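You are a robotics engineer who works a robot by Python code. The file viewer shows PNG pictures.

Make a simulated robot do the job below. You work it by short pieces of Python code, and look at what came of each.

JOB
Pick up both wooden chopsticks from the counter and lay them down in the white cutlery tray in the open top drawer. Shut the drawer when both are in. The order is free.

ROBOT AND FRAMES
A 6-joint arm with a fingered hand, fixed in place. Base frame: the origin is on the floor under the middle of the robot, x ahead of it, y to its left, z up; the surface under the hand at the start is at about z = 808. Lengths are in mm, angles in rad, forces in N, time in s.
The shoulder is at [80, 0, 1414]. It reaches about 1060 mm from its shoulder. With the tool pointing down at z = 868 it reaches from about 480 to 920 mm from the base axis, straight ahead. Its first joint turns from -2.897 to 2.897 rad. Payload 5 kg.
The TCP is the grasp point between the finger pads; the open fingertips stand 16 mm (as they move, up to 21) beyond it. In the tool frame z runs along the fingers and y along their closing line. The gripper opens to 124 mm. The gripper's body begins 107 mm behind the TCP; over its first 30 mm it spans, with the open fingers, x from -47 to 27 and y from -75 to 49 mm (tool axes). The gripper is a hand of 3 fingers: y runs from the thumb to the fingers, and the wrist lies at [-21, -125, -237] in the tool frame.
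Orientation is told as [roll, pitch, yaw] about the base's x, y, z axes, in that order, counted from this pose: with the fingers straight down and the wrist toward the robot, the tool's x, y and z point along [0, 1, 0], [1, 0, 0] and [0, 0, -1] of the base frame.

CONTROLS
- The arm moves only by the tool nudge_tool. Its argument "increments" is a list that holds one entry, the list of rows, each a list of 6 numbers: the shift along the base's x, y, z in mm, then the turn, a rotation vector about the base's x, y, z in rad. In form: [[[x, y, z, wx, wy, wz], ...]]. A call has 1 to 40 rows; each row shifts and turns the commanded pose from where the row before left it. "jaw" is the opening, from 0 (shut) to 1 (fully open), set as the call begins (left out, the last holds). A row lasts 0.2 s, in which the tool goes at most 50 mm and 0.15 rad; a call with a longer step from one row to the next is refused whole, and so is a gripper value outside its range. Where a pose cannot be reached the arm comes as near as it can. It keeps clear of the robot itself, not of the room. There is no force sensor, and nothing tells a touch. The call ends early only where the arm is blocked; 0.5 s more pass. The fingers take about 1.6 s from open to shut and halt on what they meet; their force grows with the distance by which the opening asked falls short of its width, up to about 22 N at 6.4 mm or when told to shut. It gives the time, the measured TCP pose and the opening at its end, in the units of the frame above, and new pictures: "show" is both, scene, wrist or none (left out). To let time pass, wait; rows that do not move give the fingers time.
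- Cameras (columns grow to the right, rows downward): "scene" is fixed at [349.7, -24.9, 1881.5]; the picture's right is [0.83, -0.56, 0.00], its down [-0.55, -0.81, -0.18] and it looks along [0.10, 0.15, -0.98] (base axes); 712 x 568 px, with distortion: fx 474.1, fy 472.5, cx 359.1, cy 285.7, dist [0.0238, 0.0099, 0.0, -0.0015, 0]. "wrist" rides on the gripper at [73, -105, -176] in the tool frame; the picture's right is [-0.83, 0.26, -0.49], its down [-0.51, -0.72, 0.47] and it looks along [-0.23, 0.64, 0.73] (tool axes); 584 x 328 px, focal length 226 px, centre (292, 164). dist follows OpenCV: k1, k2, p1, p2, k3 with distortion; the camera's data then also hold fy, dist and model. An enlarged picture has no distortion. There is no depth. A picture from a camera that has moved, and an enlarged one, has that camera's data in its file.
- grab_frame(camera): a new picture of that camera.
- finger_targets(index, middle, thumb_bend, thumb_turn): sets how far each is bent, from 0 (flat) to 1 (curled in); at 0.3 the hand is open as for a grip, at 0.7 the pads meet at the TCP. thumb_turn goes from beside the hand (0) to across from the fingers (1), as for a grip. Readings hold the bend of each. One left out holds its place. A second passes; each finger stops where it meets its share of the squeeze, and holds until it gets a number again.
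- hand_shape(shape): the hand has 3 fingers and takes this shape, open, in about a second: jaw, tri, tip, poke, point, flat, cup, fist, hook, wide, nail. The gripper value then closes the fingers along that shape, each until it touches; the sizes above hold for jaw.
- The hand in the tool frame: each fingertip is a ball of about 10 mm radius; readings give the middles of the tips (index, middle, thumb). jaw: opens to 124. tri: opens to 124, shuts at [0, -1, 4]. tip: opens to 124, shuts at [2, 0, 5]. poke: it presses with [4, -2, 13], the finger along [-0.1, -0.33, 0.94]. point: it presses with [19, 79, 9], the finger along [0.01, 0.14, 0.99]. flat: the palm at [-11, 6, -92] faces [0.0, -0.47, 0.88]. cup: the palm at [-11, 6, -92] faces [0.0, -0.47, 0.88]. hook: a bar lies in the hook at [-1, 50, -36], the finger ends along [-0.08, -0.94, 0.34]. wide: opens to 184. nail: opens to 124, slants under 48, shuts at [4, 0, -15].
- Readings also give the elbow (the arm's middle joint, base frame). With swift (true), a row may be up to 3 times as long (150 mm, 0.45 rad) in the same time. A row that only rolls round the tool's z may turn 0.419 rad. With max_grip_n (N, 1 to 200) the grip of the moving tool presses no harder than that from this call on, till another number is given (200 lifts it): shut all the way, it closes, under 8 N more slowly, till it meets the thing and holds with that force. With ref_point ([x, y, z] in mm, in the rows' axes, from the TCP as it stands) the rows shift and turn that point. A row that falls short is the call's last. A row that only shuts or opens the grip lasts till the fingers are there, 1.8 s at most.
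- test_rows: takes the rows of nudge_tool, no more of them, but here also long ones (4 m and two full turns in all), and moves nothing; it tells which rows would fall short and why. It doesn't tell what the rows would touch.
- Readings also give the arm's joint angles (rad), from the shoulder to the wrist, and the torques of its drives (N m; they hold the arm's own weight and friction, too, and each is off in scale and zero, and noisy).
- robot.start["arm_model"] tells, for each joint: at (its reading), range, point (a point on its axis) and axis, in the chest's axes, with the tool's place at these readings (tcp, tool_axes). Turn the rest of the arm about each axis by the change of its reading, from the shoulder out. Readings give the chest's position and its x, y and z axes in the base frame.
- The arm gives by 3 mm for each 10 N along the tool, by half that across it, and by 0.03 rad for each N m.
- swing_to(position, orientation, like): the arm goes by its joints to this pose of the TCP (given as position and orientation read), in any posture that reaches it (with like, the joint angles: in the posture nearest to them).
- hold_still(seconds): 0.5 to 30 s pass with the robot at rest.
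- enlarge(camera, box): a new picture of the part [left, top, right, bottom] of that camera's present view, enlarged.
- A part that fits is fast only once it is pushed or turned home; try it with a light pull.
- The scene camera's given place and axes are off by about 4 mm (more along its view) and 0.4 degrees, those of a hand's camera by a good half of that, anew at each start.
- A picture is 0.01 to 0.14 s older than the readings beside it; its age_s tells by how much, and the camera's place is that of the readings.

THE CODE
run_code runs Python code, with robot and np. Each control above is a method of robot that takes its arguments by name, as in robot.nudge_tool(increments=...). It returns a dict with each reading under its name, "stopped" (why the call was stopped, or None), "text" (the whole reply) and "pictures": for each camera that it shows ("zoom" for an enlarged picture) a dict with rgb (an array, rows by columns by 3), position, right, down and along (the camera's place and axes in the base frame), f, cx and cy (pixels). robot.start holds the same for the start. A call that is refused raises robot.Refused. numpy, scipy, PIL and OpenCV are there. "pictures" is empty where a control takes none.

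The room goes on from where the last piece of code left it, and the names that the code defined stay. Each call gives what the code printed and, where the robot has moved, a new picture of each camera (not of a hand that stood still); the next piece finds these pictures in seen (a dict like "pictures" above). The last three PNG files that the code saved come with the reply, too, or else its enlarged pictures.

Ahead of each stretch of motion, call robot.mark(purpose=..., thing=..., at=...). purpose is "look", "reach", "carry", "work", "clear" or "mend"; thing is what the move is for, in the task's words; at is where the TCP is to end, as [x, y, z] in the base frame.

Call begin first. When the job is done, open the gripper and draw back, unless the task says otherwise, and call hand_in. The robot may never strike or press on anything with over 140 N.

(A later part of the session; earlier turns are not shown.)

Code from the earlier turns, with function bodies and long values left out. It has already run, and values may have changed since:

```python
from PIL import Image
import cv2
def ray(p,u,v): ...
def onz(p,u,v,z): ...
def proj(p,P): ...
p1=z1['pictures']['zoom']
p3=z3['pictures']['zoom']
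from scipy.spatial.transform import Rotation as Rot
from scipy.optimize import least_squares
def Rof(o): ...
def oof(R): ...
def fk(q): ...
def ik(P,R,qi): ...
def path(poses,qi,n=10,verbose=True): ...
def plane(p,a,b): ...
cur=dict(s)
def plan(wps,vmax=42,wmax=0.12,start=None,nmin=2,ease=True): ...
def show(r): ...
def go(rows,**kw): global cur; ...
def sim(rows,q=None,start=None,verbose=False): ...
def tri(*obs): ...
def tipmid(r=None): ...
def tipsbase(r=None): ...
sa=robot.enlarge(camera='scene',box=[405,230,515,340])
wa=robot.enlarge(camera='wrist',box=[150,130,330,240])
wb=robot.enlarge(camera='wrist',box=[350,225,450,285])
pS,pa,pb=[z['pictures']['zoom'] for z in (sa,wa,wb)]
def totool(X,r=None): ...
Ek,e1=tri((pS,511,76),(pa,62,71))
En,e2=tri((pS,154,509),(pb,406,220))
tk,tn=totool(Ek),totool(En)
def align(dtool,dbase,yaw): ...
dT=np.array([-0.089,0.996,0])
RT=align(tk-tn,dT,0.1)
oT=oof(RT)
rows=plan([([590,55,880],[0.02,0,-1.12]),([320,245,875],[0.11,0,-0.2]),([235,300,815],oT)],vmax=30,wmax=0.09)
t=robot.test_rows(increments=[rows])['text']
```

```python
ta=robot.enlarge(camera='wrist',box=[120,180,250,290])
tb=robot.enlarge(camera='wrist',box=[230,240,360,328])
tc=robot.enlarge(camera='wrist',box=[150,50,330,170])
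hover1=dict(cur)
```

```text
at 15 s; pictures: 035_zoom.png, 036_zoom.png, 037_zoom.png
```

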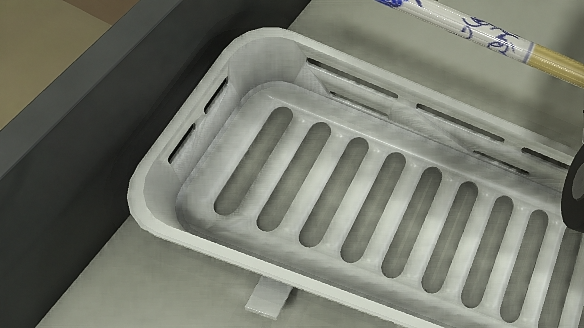

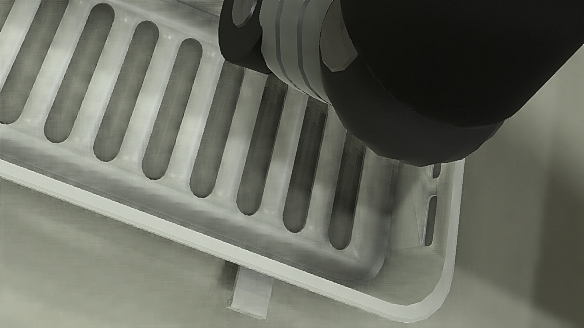

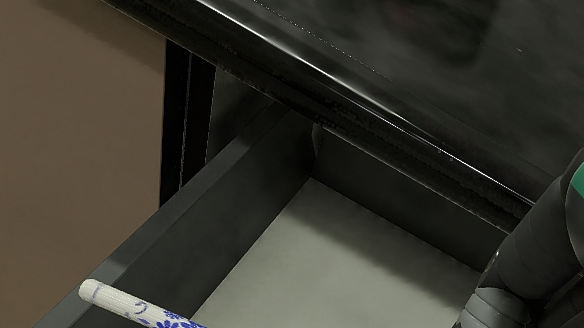

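```python
pta,ptb,ptc=[z['pictures']['zoom'] for z in (ta,tb,tc)]
print('slot1 -x',tri((p3,212,176),(pta,219,213)))
print('slot1 +x',tri((p3,287,115),(pta,287,108)))
print('slotN -x',tri((p3,449,478),(ptb,339,249)))
print('tab1',tri((p3,186,246),(pta,245,308)),tri((p3,197,264),(pta,275,319)))
print('tab2',tri((p3,342,447),(ptb,228,308)),tri((p3,354,464),(ptb,265,319)))
print('endslots',tri((p3,181,124),(pta,169,162)),tri((p3,241,80),(pta,227,78)))
def ortho(p,z,xr=(160,310),yr=(130,480),sc=2.4):
    xs=np.arange(xr[1],xr[0],-1/sc); ys=np.arange(yr[1],yr[0],-1/sc)
    Y,X=np.meshgrid(ys,xs); Q=np.stack([X,Y,np.full_like(X,z)],-1)-p['position']
    a=Q@p['along']; u=p['cx']+p['f']*(Q@p['right'])/a; v=p['cy']+p['f']*(Q@p['down'])/a
    im=cv2.remap(p['rgb'],u.astype('f4'),v.astype('f4'),cv2.INTER_LINEAR)
    return im
def grid(im,xr=(160,310),yr=(130,480),sc=2.4,step=20):
    im=im.copy()
    for x in range(int(np.ceil(xr[0]/step)*step),int(xr[1]),step):
        r=int((xr[1]-x)*sc); cv2.line(im,(0,r),(8,r),(255,0,0),1); cv2.putText(im,str(x),(10,r+4),0,.35,(255,255,0),1)
    for y in range(int(np.ceil(yr[0]/step)*step),int(yr[1]),step):
        c=int((yr[1]-y)*sc); cv2.line(im,(c,0),(c,8),(255,0,0),1); cv2.putText(im,str(y),(c-10,20),0,.35,(255,255,0),1)
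    return im
def both(z):
    a=ortho(p3,z); b=ortho(pta,z); c=ortho(ptb,z); b=np.where(b.sum(-1,keepdims=True)>0,b,c)
    return a,b
ims=[]
for z in (660,675,690):
    a,b=both(z); g=lambda i:cv2.cvtColor(i,cv2.COLOR_RGB2GRAY)
    ims.append(grid(np.stack([g(a),g(b),g(b)],-1)))
Image.fromarray(np.vstack(ims)).save('o1.png')
```

```text
slot1 -x (array([190.9, 418.8, 624.5]), [3.0, 3.0])
slot1 +x (array([247.5, 424.3, 625.3]), [3.9, 3.9])
slotN -x (array([212. , 188.2, 629.9]), [2.4, 2.4])
tab1 (array([160.4, 380.1, 657.5]), [3.4, 3.4]) (array([160.9, 366.7, 661.5]), [3.0, 3.0])
tab2 (array([173.7, 232.9, 655.3]), [2.4, 2.4]) (array([175. , 220.1, 659.5]), [2.3, 2.3])
endslots (array([195.5, 445.9, 649.5]), [3.7, 3.7]) (array([238.8, 450.1, 648.9]), [2.8, 2.8])
at 15 s; pictures: o1.png
```

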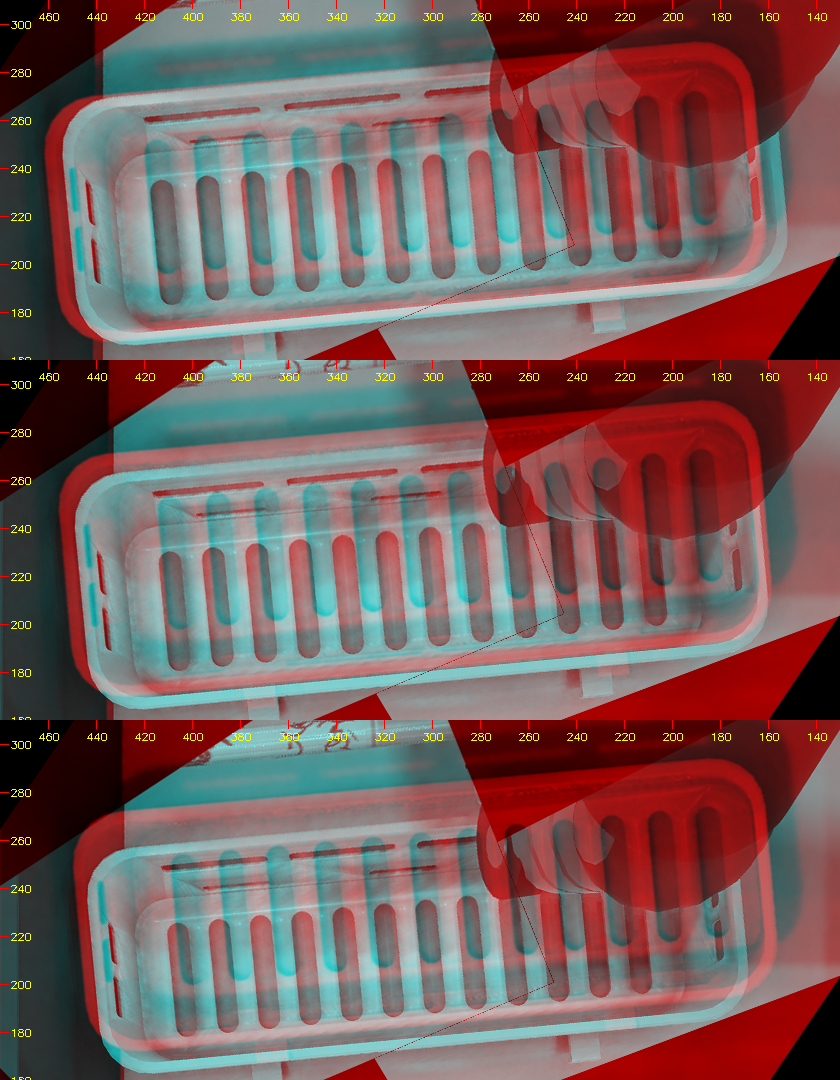

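```python
a,b=both(627); a2,b2=both(665)
Image.fromarray(np.vstack([grid(b),grid(a),grid(b2)])).save('o2.png')
```

```text
at 15 s; pictures: o2.png
```

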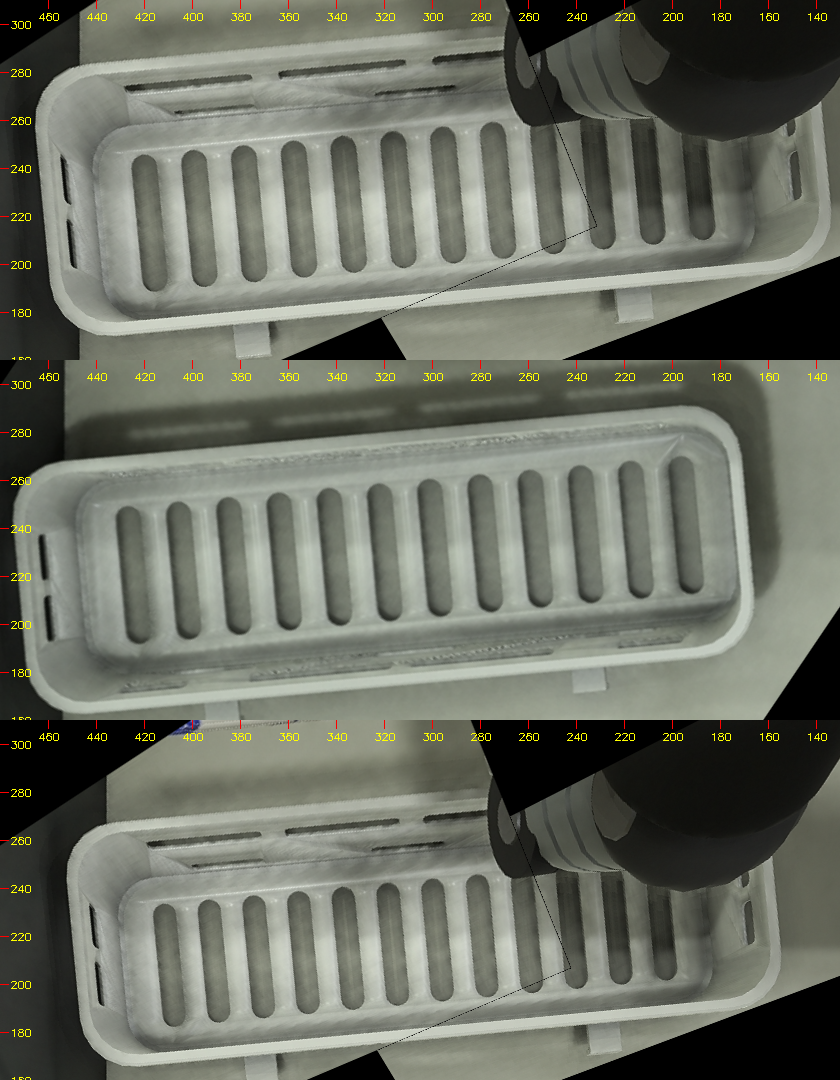

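```python
f1=robot.enlarge(camera='wrist',box=[260,185,370,295])
f2=robot.enlarge(camera='wrist',box=[270,115,370,215])
f3=robot.enlarge(camera='scene',box=[195,235,285,325])
```

```text
at 15 s; pictures: 038_zoom.png, 039_zoom.png, 040_zoom.png
```

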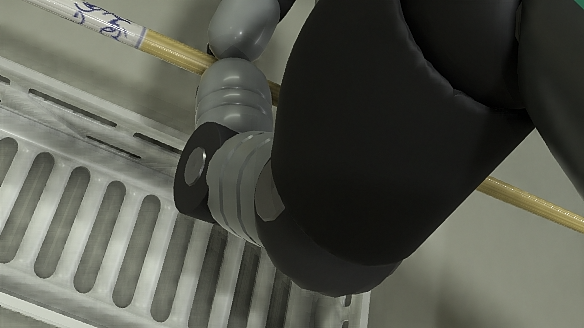

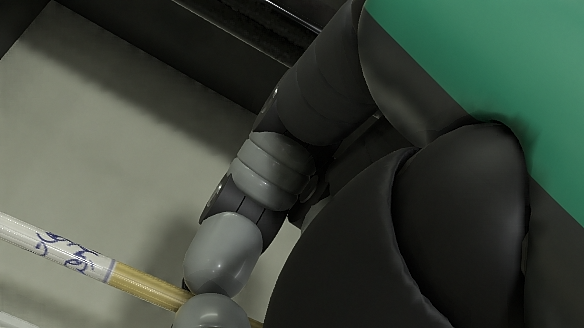

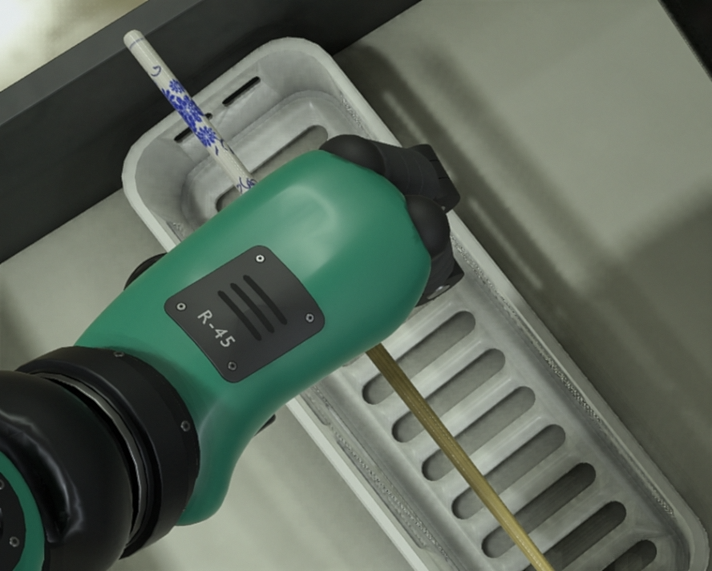

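```python
pf1,pf2,pf3=[z['pictures']['zoom'] for z in (f1,f2,f3)]
def ontoolx(p,u,v,x):
    o,d=ray(p,u,v);R=Rof(cur['orientation']);o=totool(o);d=R.T@d
    return o+d*(x-o[0])/d[0]
def tb_(X): return np.array(cur['position'])+Rof(cur['orientation'])@np.array(X,float)
print('tips px',proj(pf1,tb_(cur['fingertips'][2])),proj(pf2,tb_(cur['fingertips'][0])))
for n,p,u,v,xs in [('thumb IP screw',pf1,195,165,(12,15,18)),('thumb IP outer',pf1,178,210,(10,13,16)),('thumb MCP screw',pf1,270,190,(12,15,18,21)),('thumb knuckle',pf1,320,292,(0,5,10)),('idx DIP',pf2,214,196,(14,17,20)),('idx PIP',pf2,268,108,(14,17,20,24))]:
    print(n,[ontoolx(p,u,v,x) for x in xs])
print('idx outer from scene',[totool(onz(pf3,445,170,z)) for z in (850,865,880)])
wa=robot.enlarge(camera='wrist',box=[150,130,330,240])
wb=robot.enlarge(camera='wrist',box=[350,225,450,285])
sb=robot.enlarge(camera='scene',box=[195,230,305,340])
```

```text
tips px [242.6  92.1] [222.5 264.6]
thumb IP screw [array([ 12. , -39.2, -21.3]), array([ 15. , -42.4, -28.8]), array([ 18. , -45.6, -36.2])]
thumb IP outer [array([ 10. , -48.6, -14.4]), array([ 13. , -51.3, -21.9]), array([ 16. , -53.9, -29.5])]
thumb MCP screw [array([ 12. , -54.1, -61.8]), array([ 15. , -56.6, -67.3]), array([ 18. , -59.1, -72.8]), array([ 21. , -61.5, -78.3])]
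thumb knuckle [array([  0. , -68.6, -66. ]), array([  5. , -71.1, -73.4]), array([ 10. , -73.5, -80.7])]
idx DIP [array([ 14. ,  31.2, -10.1]), array([ 17. ,  24.4, -18.3]), array([ 20. ,  17.6, -26.6])]
idx PIP [array([ 14. ,  54.2, -30.5]), array([ 17. ,  46.3, -37.8]), array([ 20. ,  38.3, -45. ]), array([ 24. ,  27.7, -54.6])]
idx outer from scene [array([ 12.9,  59.8, -33.5]), array([ 10.3,  60.2, -49.1]), array([  7.6,  60.7, -64.7])]
at 15 s; pictures: 041_zoom.png, 042_zoom.png, 043_zoom.png
```

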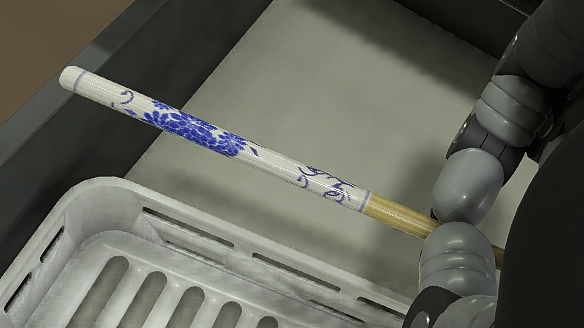

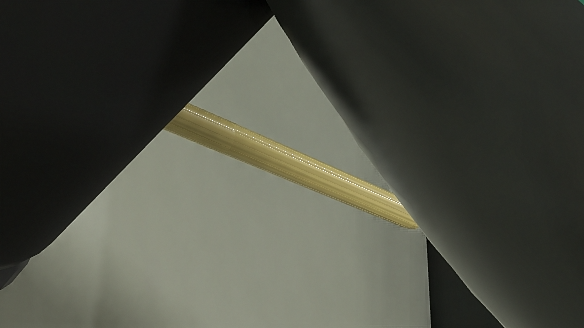

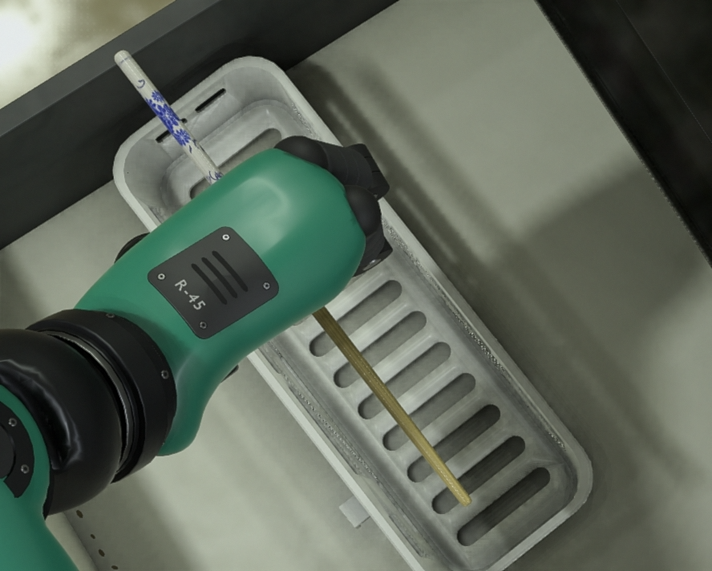

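```python
pS,pa,pb=[z['pictures']['zoom'] for z in (sb,wa,wb)]
Ek,e1=tri((pS,121,53),(pa,63,75)); En,e2=tri((pS,466,502),(pb,421,221))
print(Ek,e1,En,e2,np.linalg.norm(Ek-En), totool(Ek),totool(En))
# same with the wrist camera alone: keep the grip point and the lengths
def stick_from_wrist(pk,uk,pn,un,g0,L=260.3,sk=119):
    ok,dk=ray(pk,*uk);on,dn=ray(pn,*un)
    def f(x):
        K=ok+dk*x[0];N=on+dn*x[1];d=(N-K)/np.linalg.norm(N-K)
        G=tb_(g0); r=G-K; r=r-d*(r@d)
        return np.r_[3*(np.linalg.norm(N-K)-L),r]
    x=least_squares(f,[220,280]).x
    return ok+dk*x[0],on+dn*x[1],f(x)
K,N,res=stick_from_wrist(pa,(63,75),pb,(421,221),[4,-3.3,-6.1]); print(totool(K),totool(N),res)
```

```text
[224.3 427.8 813.2] [2.9, 2.9] [244.2 167.7 829.4] [2.8, 2.8] 261.3989656918663 [128.5  -1.5  20.9] [-127.1   -0.8  -33.8]
[124.5  -4.   16.7] [-131.2   -1.9  -32.1] [-0.  -0.3 -0.  -0.2]
at 15 s; pictures: none, as the robot has not moved
```

```python
tK,tN=totool(K),totool(N)
CT=np.array([228.5,304.]); aT=np.radians(5.5); dT=np.array([-np.sin(aT),np.cos(aT),0]); nT=np.array([np.cos(aT),np.sin(aT),0])
tilt=np.radians(12.5)
RP=align(tK-tN,dT*np.cos(tilt)+np.array([0,0,-np.sin(tilt)]),aT); oP=oof(RP)
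Kt=np.r_[CT,664]+129*dT
tP=Kt-RP@tK
print(tP,np.round(oP,3).tolist(),'thin end',tP+RP@tN)
rows=plan([(tP,oP)],vmax=25,wmax=0.06)
t=robot.test_rows(increments=[rows])['text'];print(t)
if t.startswith('every row'):
    robot.mark(purpose='carry',thing='first wooden chopstick',at=[float(tP[0]),float(tP[1]),654.])
    go(rows)
    ta2=robot.enlarge(camera='wrist',box=[110,110,310,260])
    tb2=robot.enlarge(camera='wrist',box=[260,190,460,328])
    sb2=robot.enlarge(camera='scene',box=[195,235,305,350])
```

```text
[231.  309.3 684.4] [-0.03, -0.002, 0.088] thin end [240.5 179.4 720.3]
every row is in reach
fingertips at the last pose, as now bent (base frame): [[239.0, 318.0, 698.0], [228.0, 300.0, 754.0], [218.0, 313.0, 701.0]]
clock 16.8
position [230.6, 310.0, 683.7]
orientation [-0.019, -0.003, 0.092]
grip_width 0.0
shape nail
bend [0.75, 1.0, 0.52, 1.0]
fingertips [[6.3, 9.0, -13.1], [-11.9, -2.8, -68.7], [3.3, -12.4, -17.8]]
joint angles [-1.475, -0.278, 0.0, 1.731, -0.653, -1.384, 1.482]
joint torques [0.55, 3.09, -1.92, 6.76, -1.23, 0.31, -0.19]
stopped None
at 17 s; pictures: scene, wrist, 046_zoom.png, 047_zoom.png, 048_zoom.png
```

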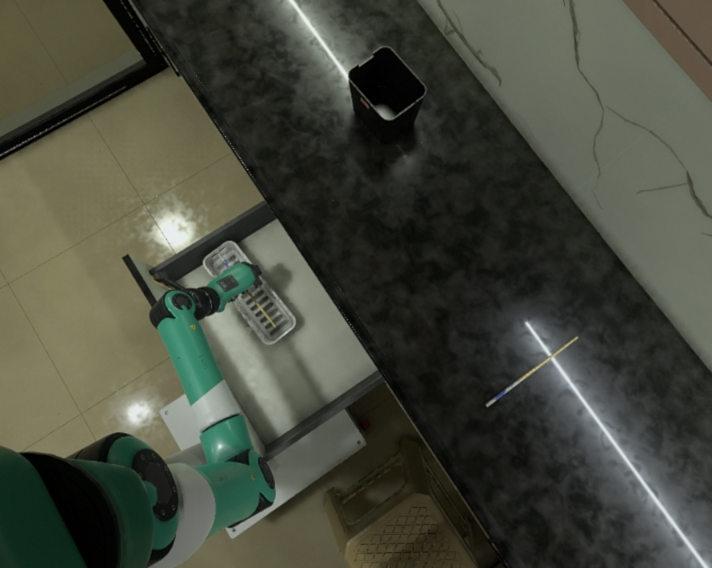

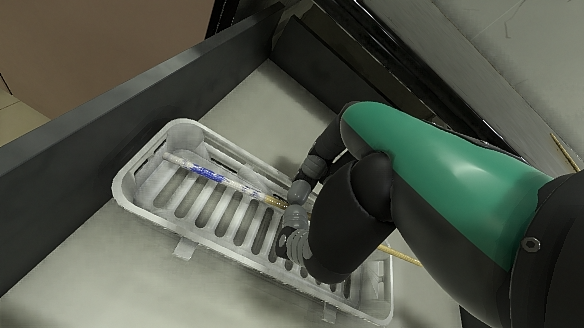

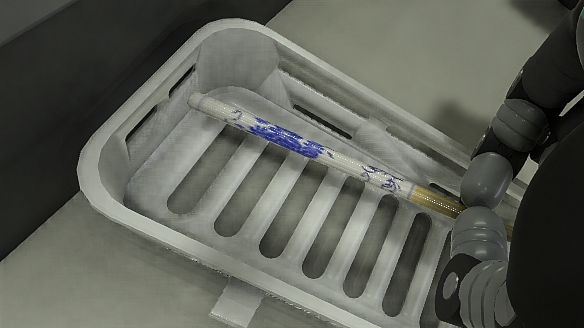

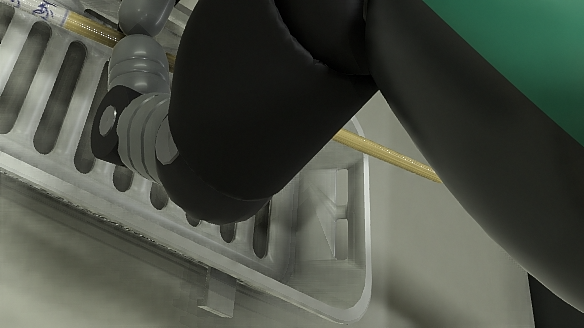

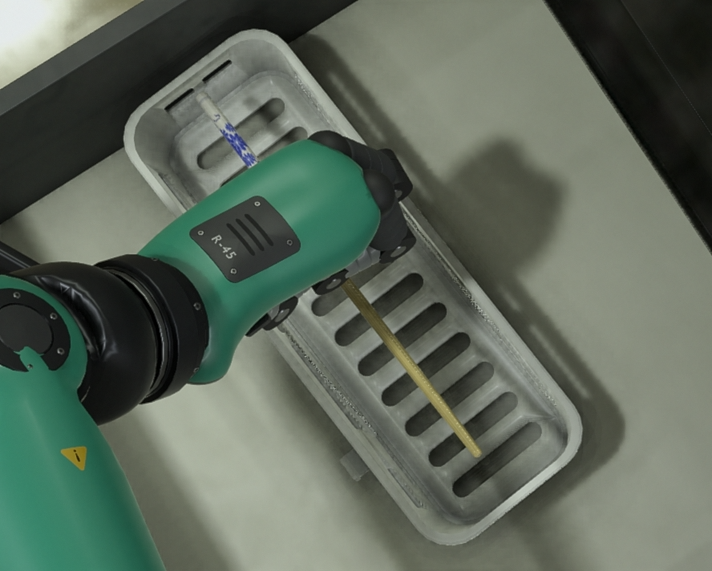

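```python
pta2,ptb2,psb2=[z['pictures']['zoom'] for z in (ta2,tb2,sb2)]
print('slot1',tri((pta,219,213),(pta2,172,212)),tri((pta,219,213),(pta2,172,212),(p3,212,176)))
print('tab1',tri((pta,245,308),(pta2,209,314)))
print('endslots',tri((pta,169,162),(pta2,127,140)),tri((pta,227,78),(pta2,194,67)))
print('slotN',tri((ptb,339,249),(ptb2,260,257)))
print('tab2',tri((ptb,228,308),(ptb2,197,305)))
print('stick K', tb_(tK), tri((psb2,202,92),(pta2,190,100)), proj(pta2,tb_(tK)), 'N',tb_(tN))
def mos(pA,pB,z):
    b=ortho(pA,z); c=ortho(pB,z); return np.where(b.sum(-1,keepdims=True)>0,b,c)
g=lambda i:cv2.cvtColor(i,cv2.COLOR_RGB2GRAY)
ims=[]
for z in (658,665,672):
    a=mos(pta,ptb,z); b=mos(pta2,ptb2,z)
    ims.append(grid(np.stack([g(a),g(b),g(b)],-1)))
Image.fromarray(np.vstack(ims)).save('o3.png')
```

```text
slot1 (array([191.2, 418. , 614. ]), [0.3, 0.3]) (array([190.3, 418.5, 621.7]), [1.8, 2.5, 4.2])
tab1 (array([159.1, 379. , 642. ]), [0.5, 0.5])
endslots (array([194.2, 442. , 650. ]), [0.0, 0.0]) (array([239.5, 448.5, 644.1]), [0.2, 0.2])
slotN (array([211.4, 183.7, 621.9]), [0.4, 0.4])
tab2 (array([173.1, 227.4, 641.4]), [0.3, 0.3])
stick K [215.2 433.3 664.6] (array([218.2, 438.7, 660.7]), [4.4, 4.4]) [190.4  99.1] N [240.6 179.8 718.2]
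at 17 s; pictures: o3.png
```

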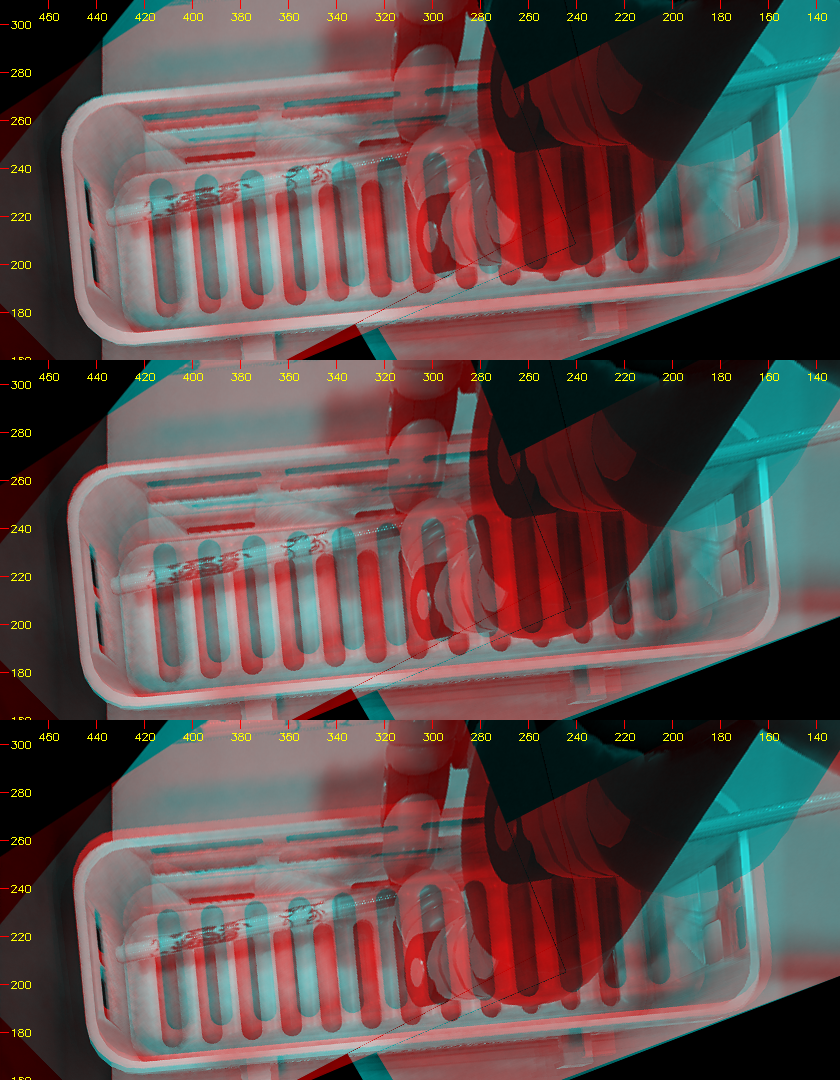

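```python
rows=plan([([230.9,308.3,649.0],[-0.052,-0.003,0.092])],vmax=9,wmax=0.02)
go(rows)
print('K',tb_(tK),'N',tb_(tN))
ta3=robot.enlarge(camera='wrist',box=[110,90,330,260])
```

```text
clock 18.2
position [230.4, 309.4, 649.9]
orientation [-0.058, -0.005, 0.09]
grip_width 0.0
shape nail
bend [0.75, 1.0, 0.52, 1.0]
fingertips [[6.3, 9.0, -13.1], [-11.9, -2.8, -68.7], [3.3, -12.4, -17.8]]
joint angles [-1.485, -0.241, 0.0, 1.607, -0.668, -1.349, 1.52]
joint torques [-0.52, 3.39, -1.85, 6.69, -1.26, -0.1, -0.09]
stopped None
K [215.4 431.9 626. ] N [239.9 180.6 689.5]
at 18 s; pictures: scene, wrist, 051_zoom.png
```

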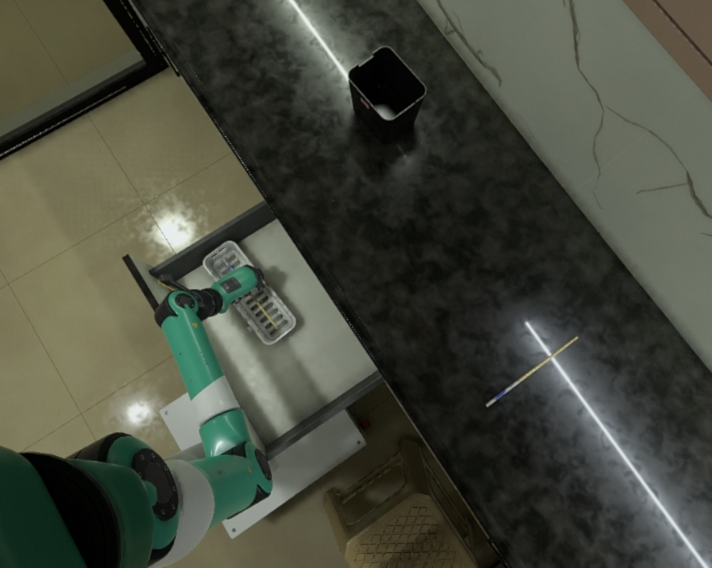

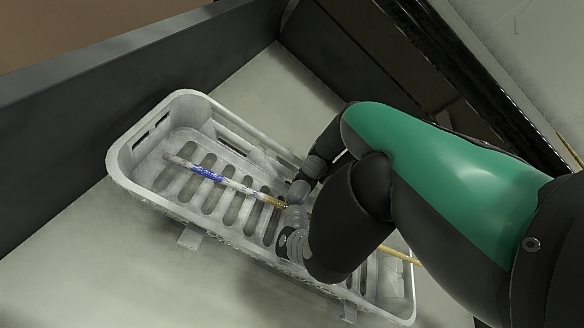

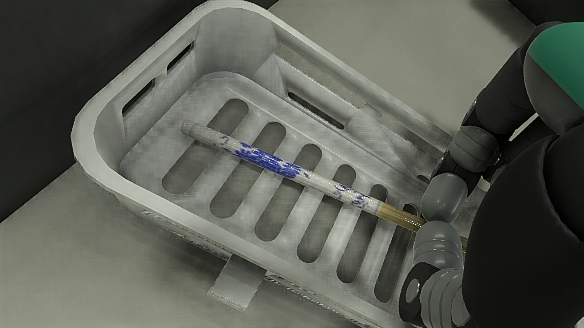

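```python
robot.mark(purpose='clear',thing='first wooden chopstick',at=[230.,309.,650.])
go([[0,0,0,0,0,0]]*3,jaw=0.13)
ta3=robot.enlarge(camera='wrist',box=[110,90,430,328])
sb3=robot.enlarge(camera='scene',box=[195,235,305,350])
```

```text
clock 20.3
position [230.9, 310.2, 652.8]
orientation [-0.056, -0.005, 0.091]
grip_width 15.2
shape nail
bend [0.74, 0.95, 0.5, 1.0]
fingertips [[5.4, 15.2, -16.3], [-12.8, -5.3, -61.3], [2.0, -17.9, -17.0]]
joint angles [-1.48, -0.243, 0.0, 1.618, -0.665, -1.351, 1.513]
joint torques [0.64, 1.97, -1.91, 3.62, -0.59, 0.01, -0.23]
stopped None
at 20 s; pictures: scene, wrist, 054_zoom.png, 055_zoom.png
```

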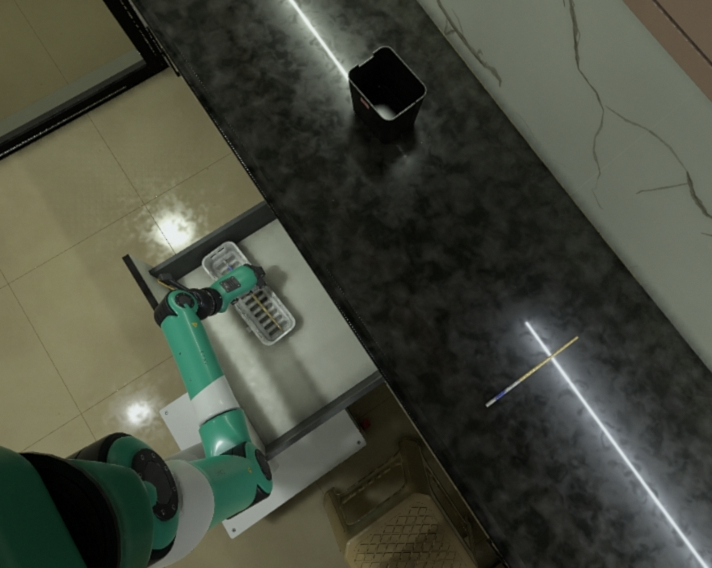

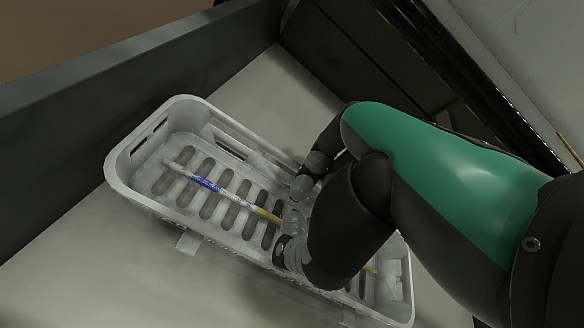

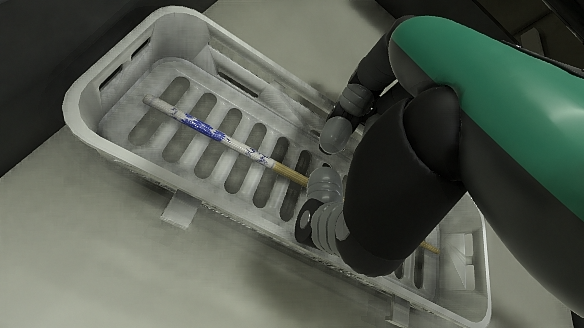

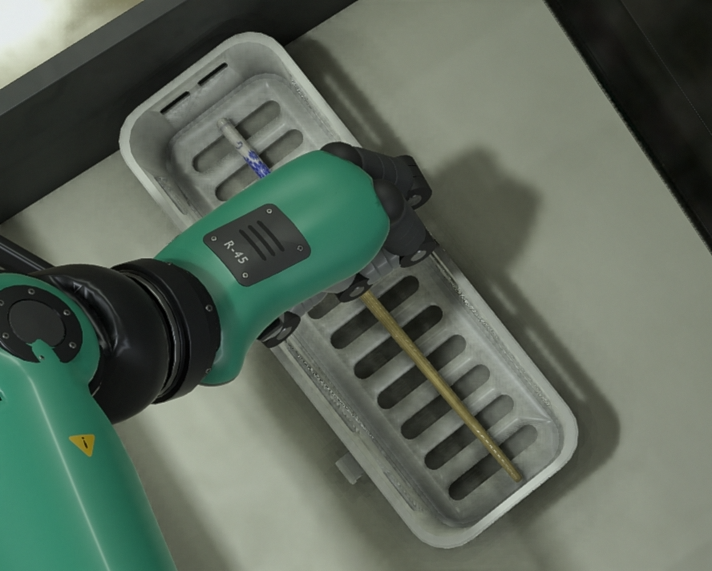

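```python
B1=np.array([541.7,-237.3,812.]);B0=np.array([802,-231.3,811.]);dB=(B0-B1)/np.linalg.norm(B0-B1)
gB=B1+dB*116; yawB=np.arctan2(dB[1],dB[0])-np.pi/2
off=Rof([0,0,yawB])@np.array([4.3,-0.2,0])
tB=gB-off; print(tB,yawB)
rows=plan([([233,308,725],[-0.03,0,0.08]),([295,245,858],[0,0,-0.1]),([500,-10,885],[0,0,-0.9]),([tB[0],tB[1],845],[0,0,yawB])],vmax=42,wmax=0.12)
sim(rows)
t=robot.test_rows(increments=[rows])['text'];print(t)
if t.startswith('every row'):
    robot.mark(purpose='reach',thing='second wooden chopstick',at=[float(tB[0]),float(tB[1]),803.])
    go(rows[:3])if False else None
    go(rows)
    wa=robot.enlarge(camera='wrist',box=[140,120,330,260])
    wb=robot.enlarge(camera='wrist',box=[330,220,430,300])
    sb=robot.enlarge(camera='scene',box=[195,235,305,350])
```

```text
[ 653.4 -234.9  811.6] -1.5477500812953893
rows 24 min margin 0.248 worst err 0.0
every row is in reach
fingertips at the last pose, as now bent (base frame): [[659.0, -251.0, 858.0], [640.0, -232.0, 903.0], [655.0, -218.0, 859.0]]
clock 25.5
position [650.9, -237.2, 838.8]
orientation [-0.005, 0.005, -1.55]
grip_width 14.3
shape nail
bend [0.73, 0.93, 0.5, 1.0]
fingertips [[4.7, 17.9, -14.4], [-13.3, -4.1, -56.6], [1.7, -18.1, -15.6]]
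joint angles [0.204, 0.382, 0.0, 1.389, -0.623, -1.604, 1.269]
joint torques [-0.59, 20.66, -2.04, 7.47, -1.31, 0.56, -0.06]
stopped None
at 26 s; pictures: scene, wrist, 059_zoom.png, 060_zoom.png, 061_zoom.png
```

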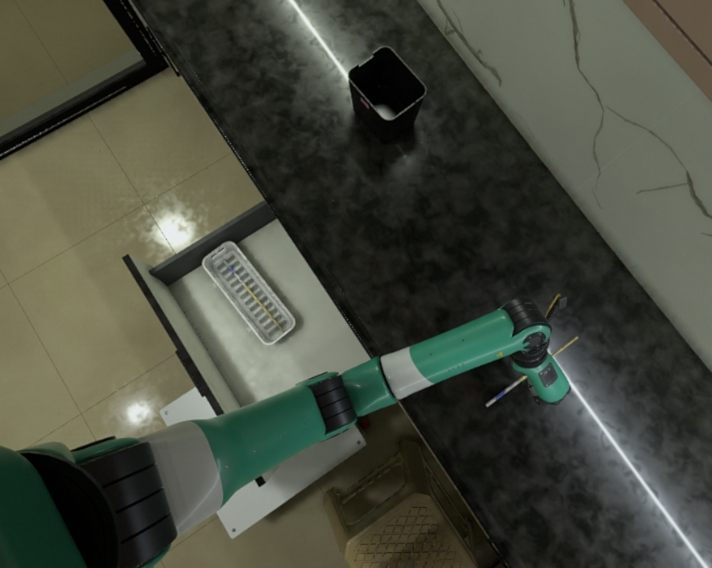

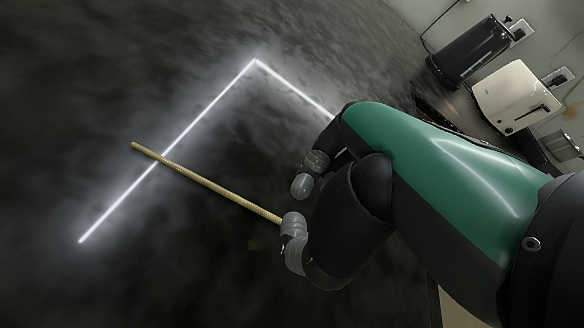

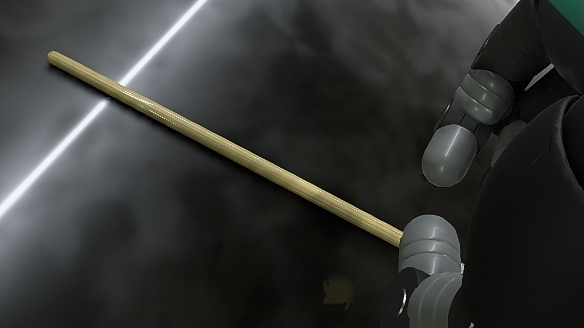

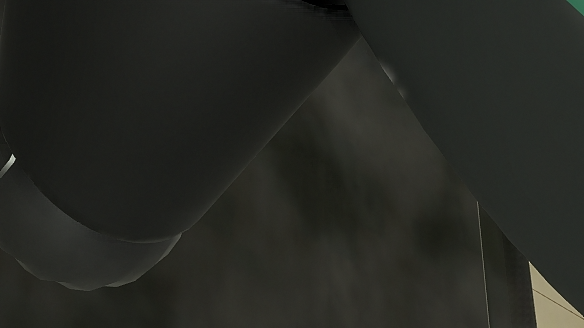

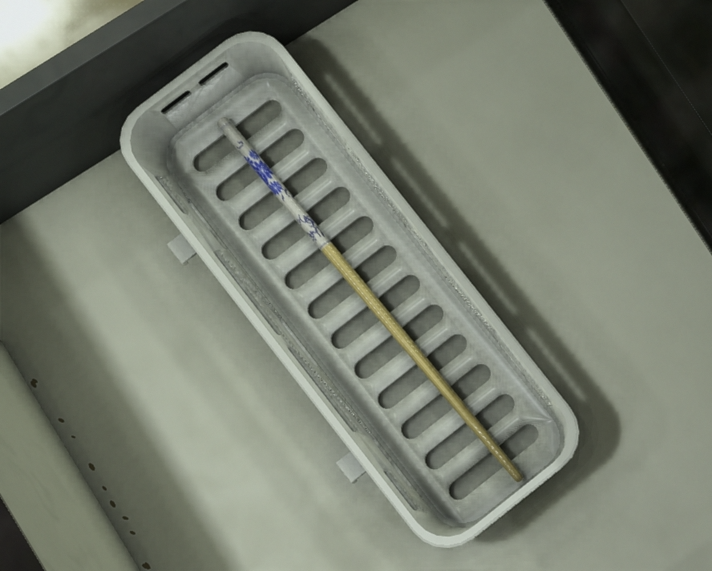

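```python
pa=wa['pictures']['zoom']
b0=onz(pa,50,56,810.7); b1=onz(pa,400,239,811.4); print(b0,b1,tri((p1,588,322),(pa,50,56)))
dB=(b0-b1);dB[2]=0;dB/=np.linalg.norm(dB)
gB=b1+dB*(657.7-b1[0]); yawB=np.arctan2(dB[1],dB[0])-np.pi/2
off=Rof([0,0,yawB])@np.array([4.2,-0.2,0]); tB=gB-off; print(tB,yawB)
if abs(tB[1]+235)<3:
    rows=plan([([tB[0],tB[1],811],[0,0,yawB])],vmax=10,wmax=0.02)+[[0,0,-4,0,0,0],[0,0,-4,0,0,0],[0,0,-2,0,0,0]]
    go(rows,jaw=0.16); print(tipsbase())
    w1=robot.enlarge(camera='wrist',box=[250,160,350,240])
```

```text
[ 802.2 -230.9  810.7] [ 648.4 -235.3  811.4] (array([ 803.8, -233.1,  805.9]), [0.3, 0.3])
[ 653.5 -235.3  811.4] -1.5419815973649103
clock 26.9
position [656.0, -234.1, 804.3]
orientation [0.002, -0.001, -1.542]
grip_width 17.7
shape nail
bend [0.72, 0.93, 0.5, 1.0]
fingertips [[4.2, 20.4, -14.0], [-13.3, -4.1, -56.6], [3.1, -20.6, -15.7]]
joint angles [0.197, 0.379, 0.0, 1.293, -0.63, -1.515, 1.33]
joint torques [-0.32, 20.02, -2.11, 6.51, -1.23, 0.46, -0.17]
stopped None
[[ 660.8 -254.4  818.3]
 [ 642.5 -230.3  860.9]
 [ 658.5 -213.4  820. ]]
at 27 s; pictures: scene, wrist, 064_zoom.png
```

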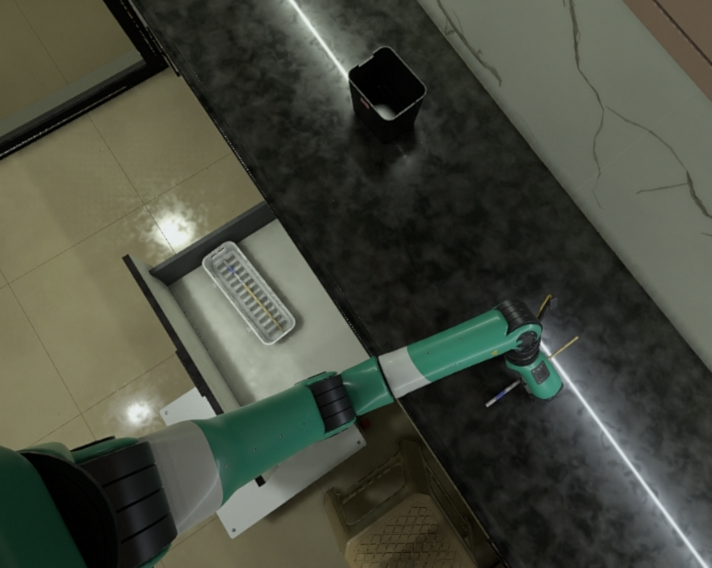

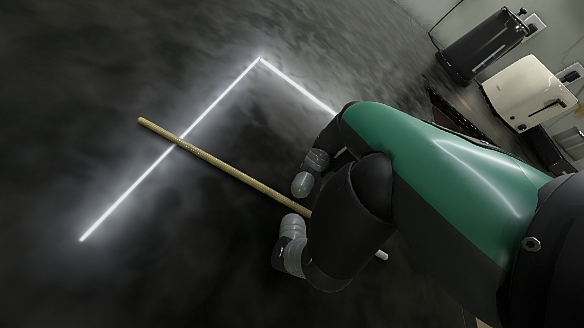

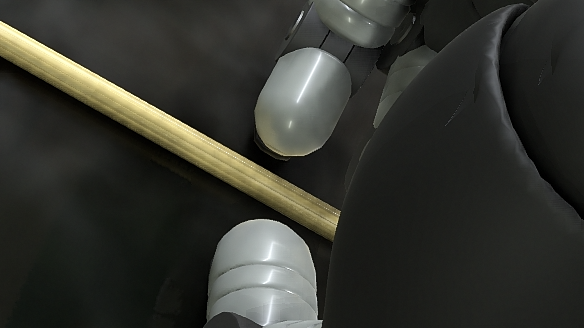

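```python
go([[0,-0.5,-3,0,0,0]])
go([[0,0,0,0,0,0]],jaw=0,max_grip_n=5)
w1=robot.enlarge(camera='wrist',box=[250,160,350,240])
if cur['grip_width']<12:
    robot.mark(purpose='carry',thing='second wooden chopstick',at=[230.,300.,654.])
    go([[0,0,8,0,0,0]]*5)
    wa=robot.enlarge(camera='wrist',box=[120,100,330,240])
    wb=robot.enlarge(camera='wrist',box=[340,215,450,295])
    sb=robot.enlarge(camera='scene',box=[475,320,595,420])
```

```text
clock 27.5
position [656.7, -236.4, 802.6]
orientation [0.006, -0.004, -1.541]
grip_width 18.6
shape nail
bend [0.73, 0.93, 0.5, 1.0]
fingertips [[5.5, 18.5, -14.8], [-13.3, -4.1, -56.6], [3.1, -20.6, -15.7]]
joint angles [0.199, 0.379, 0.0, 1.29, -0.63, -1.508, 1.333]
joint torques [-0.06, 17.71, -1.79, 6.16, -0.8, 0.43, -0.17]
stopped None
clock 28.2
position [656.9, -236.8, 802.4]
orientation [0.007, -0.004, -1.541]
grip_width 9.1
shape nail
bend [0.74, 0.93, 0.5, 1.0]
fingertips [[6.2, 13.5, -13.9], [-13.3, -4.1, -56.6], [2.9, -15.0, -16.1]]
joint angles [0.199, 0.38, 0.0, 1.288, -0.63, -1.506, 1.333]
joint torques [-0.63, 19.17, -2.45, 5.18, -0.58, 0.29, -0.26]
stopped None
clock 29.8
position [656.5, -234.1, 841.8]
orientation [0.005, 0.0, -1.541]
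grip_width 0.4
shape nail
bend [0.75, 0.99, 0.52, 1.0]
fingertips [[6.0, 8.8, -14.7], [-11.7, -3.6, -67.7], [3.1, -12.1, -17.0]]
joint angles [0.197, 0.384, 0.0, 1.389, -0.628, -1.595, 1.271]
joint torques [0.14, 21.26, -2.1, 6.65, -1.21, 0.45, -0.09]
stopped None
at 30 s; pictures: scene, wrist, 070_zoom.png, 071_zoom.png, 072_zoom.png
```

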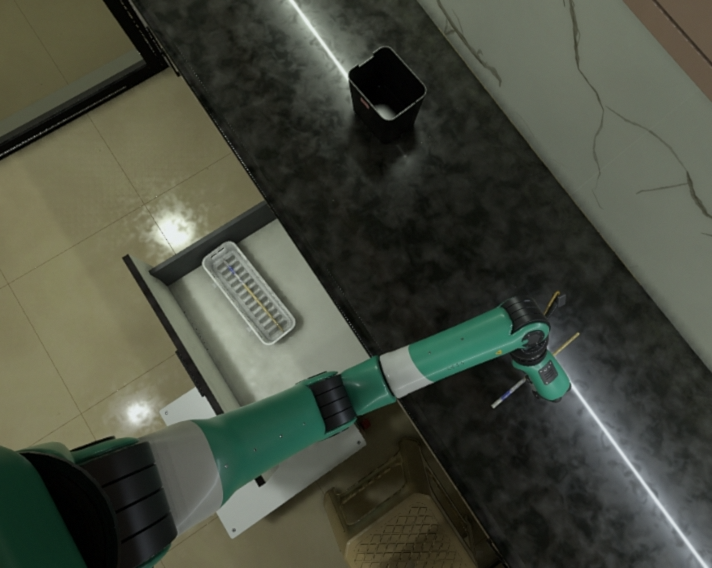

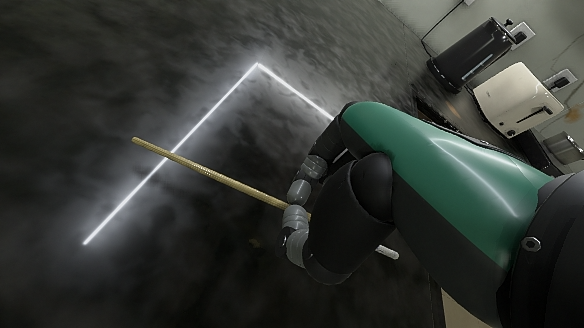

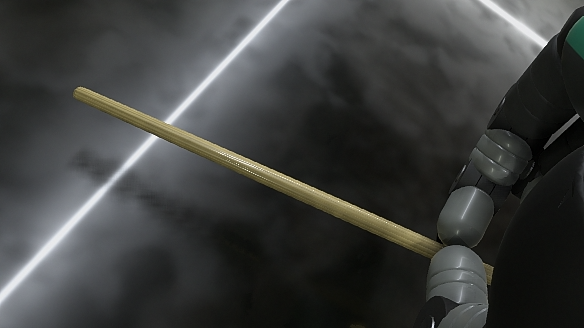

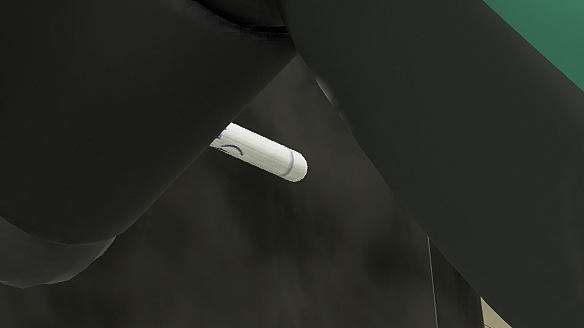

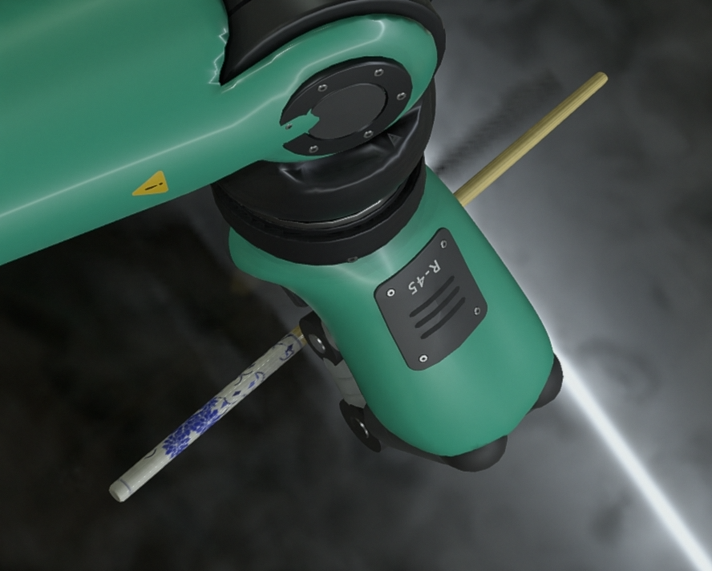

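```python
pS,pa,pb=[z['pictures']['zoom'] for z in (sb,wa,wb)]
En,e1=tri((pS,605,76),(pa,75,93)); Ek,e2=tri((pS,115,494),(pb,302,170))
print(En,e1,Ek,e2,np.linalg.norm(Ek-En),totool(En),totool(Ek))
Np,Km,res=stick_from_wrist(pa,(75,93),pb,(302,170),[4,-3.3,-6.1]); print(totool(Np),totool(Km),res)
sT=robot.enlarge(camera='scene',box=[190,230,310,355]); pT=sT['pictures']['zoom']
a=ortho(p3,661);b=ortho(pT,661)
Image.fromarray(np.vstack([grid(np.stack([g(a),g(b),g(b)],-1)),grid(ortho(pT,624))])).save('o4.png')
```

```text
[ 802.7 -223.7  826.9] [0.2, 0.2] [ 543.1 -237.1  860.2] [0.9, 0.9] 262.10720153817266 [146.4  -6.   15.6] [-113.4   -0.3  -19. ]
[143.3 -10.3   7.3] [-115.6    1.9  -17.2] [-0.   0.1 -0.4  0.2]
at 30 s; pictures: o4.png
```

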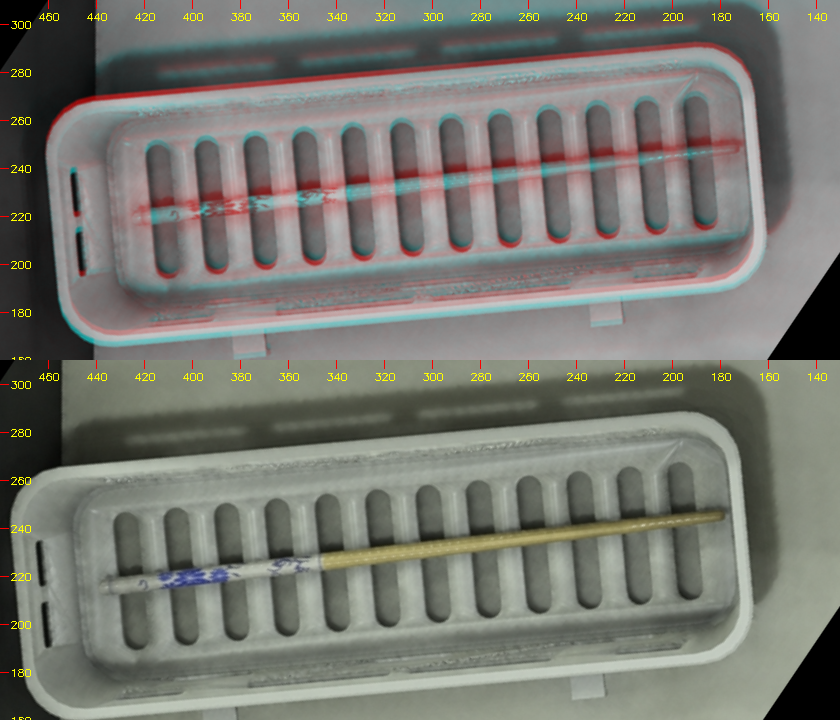

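```python
tLo=np.array([144.,-9.5,9.]); tHi=np.array([-115.,1.5,-17.5])
CT=np.array([226.7,303.]); tilt=np.radians(15.3)
dS=dT*np.cos(tilt)+np.array([0,0,-np.sin(tilt)])
RP=Rot.from_rotvec(dS*np.radians(2.5)).as_matrix()@align(tLo-tHi,dS,aT); oP=oof(RP)
Lt=np.r_[CT,660]+129*dT-8*nT
tP=Lt-RP@tLo
print(tP,np.round(oP,3).tolist(),'high end',tP+RP@tHi)
rows=plan([([590,-150,882],[0,0,-1.35]),([310,225,878],[-0.04,0.01,-0.15]),([tP[0]+3,tP[1]-3,790],oP*[0.7,1,1]),(tP,oP)],vmax=32,wmax=0.09)
sim(rows)
t=robot.test_rows(increments=[rows])['text'];print(t)
if t.startswith('every row'):
    go(rows)
    wa=robot.enlarge(camera='wrist',box=[100,100,330,260])
    wb=robot.enlarge(camera='wrist',box=[280,210,450,328])
    sb=robot.enlarge(camera='scene',box=[195,235,305,350])
```

```text
[223.  290.7 692.5] [-0.167, 0.028, 0.045] high end [230.5 180.4 728.8]
rows 30 min margin 0.221 worst err 0.0
every row is in reach
fingertips at the last pose, as now bent (base frame): [[231.0, 299.0, 704.0], [220.0, 289.0, 761.0], [210.0, 295.0, 708.0]]
clock 36.2
position [222.8, 289.2, 691.9]
orientation [-0.166, 0.026, 0.043]
grip_width 1.6
shape nail
bend [0.75, 0.99, 0.52, 1.0]
fingertips [[6.1, 9.0, -15.1], [-11.7, -3.6, -67.7], [3.1, -12.1, -17.0]]
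joint angles [-1.496, -0.239, 0.0, 1.731, -0.635, -1.571, 1.421]
joint torques [0.66, 3.71, -2.17, 6.89, -1.28, 0.1, -0.11]
stopped None
at 36 s; pictures: scene, wrist, 077_zoom.png, 078_zoom.png, 079_zoom.png
```

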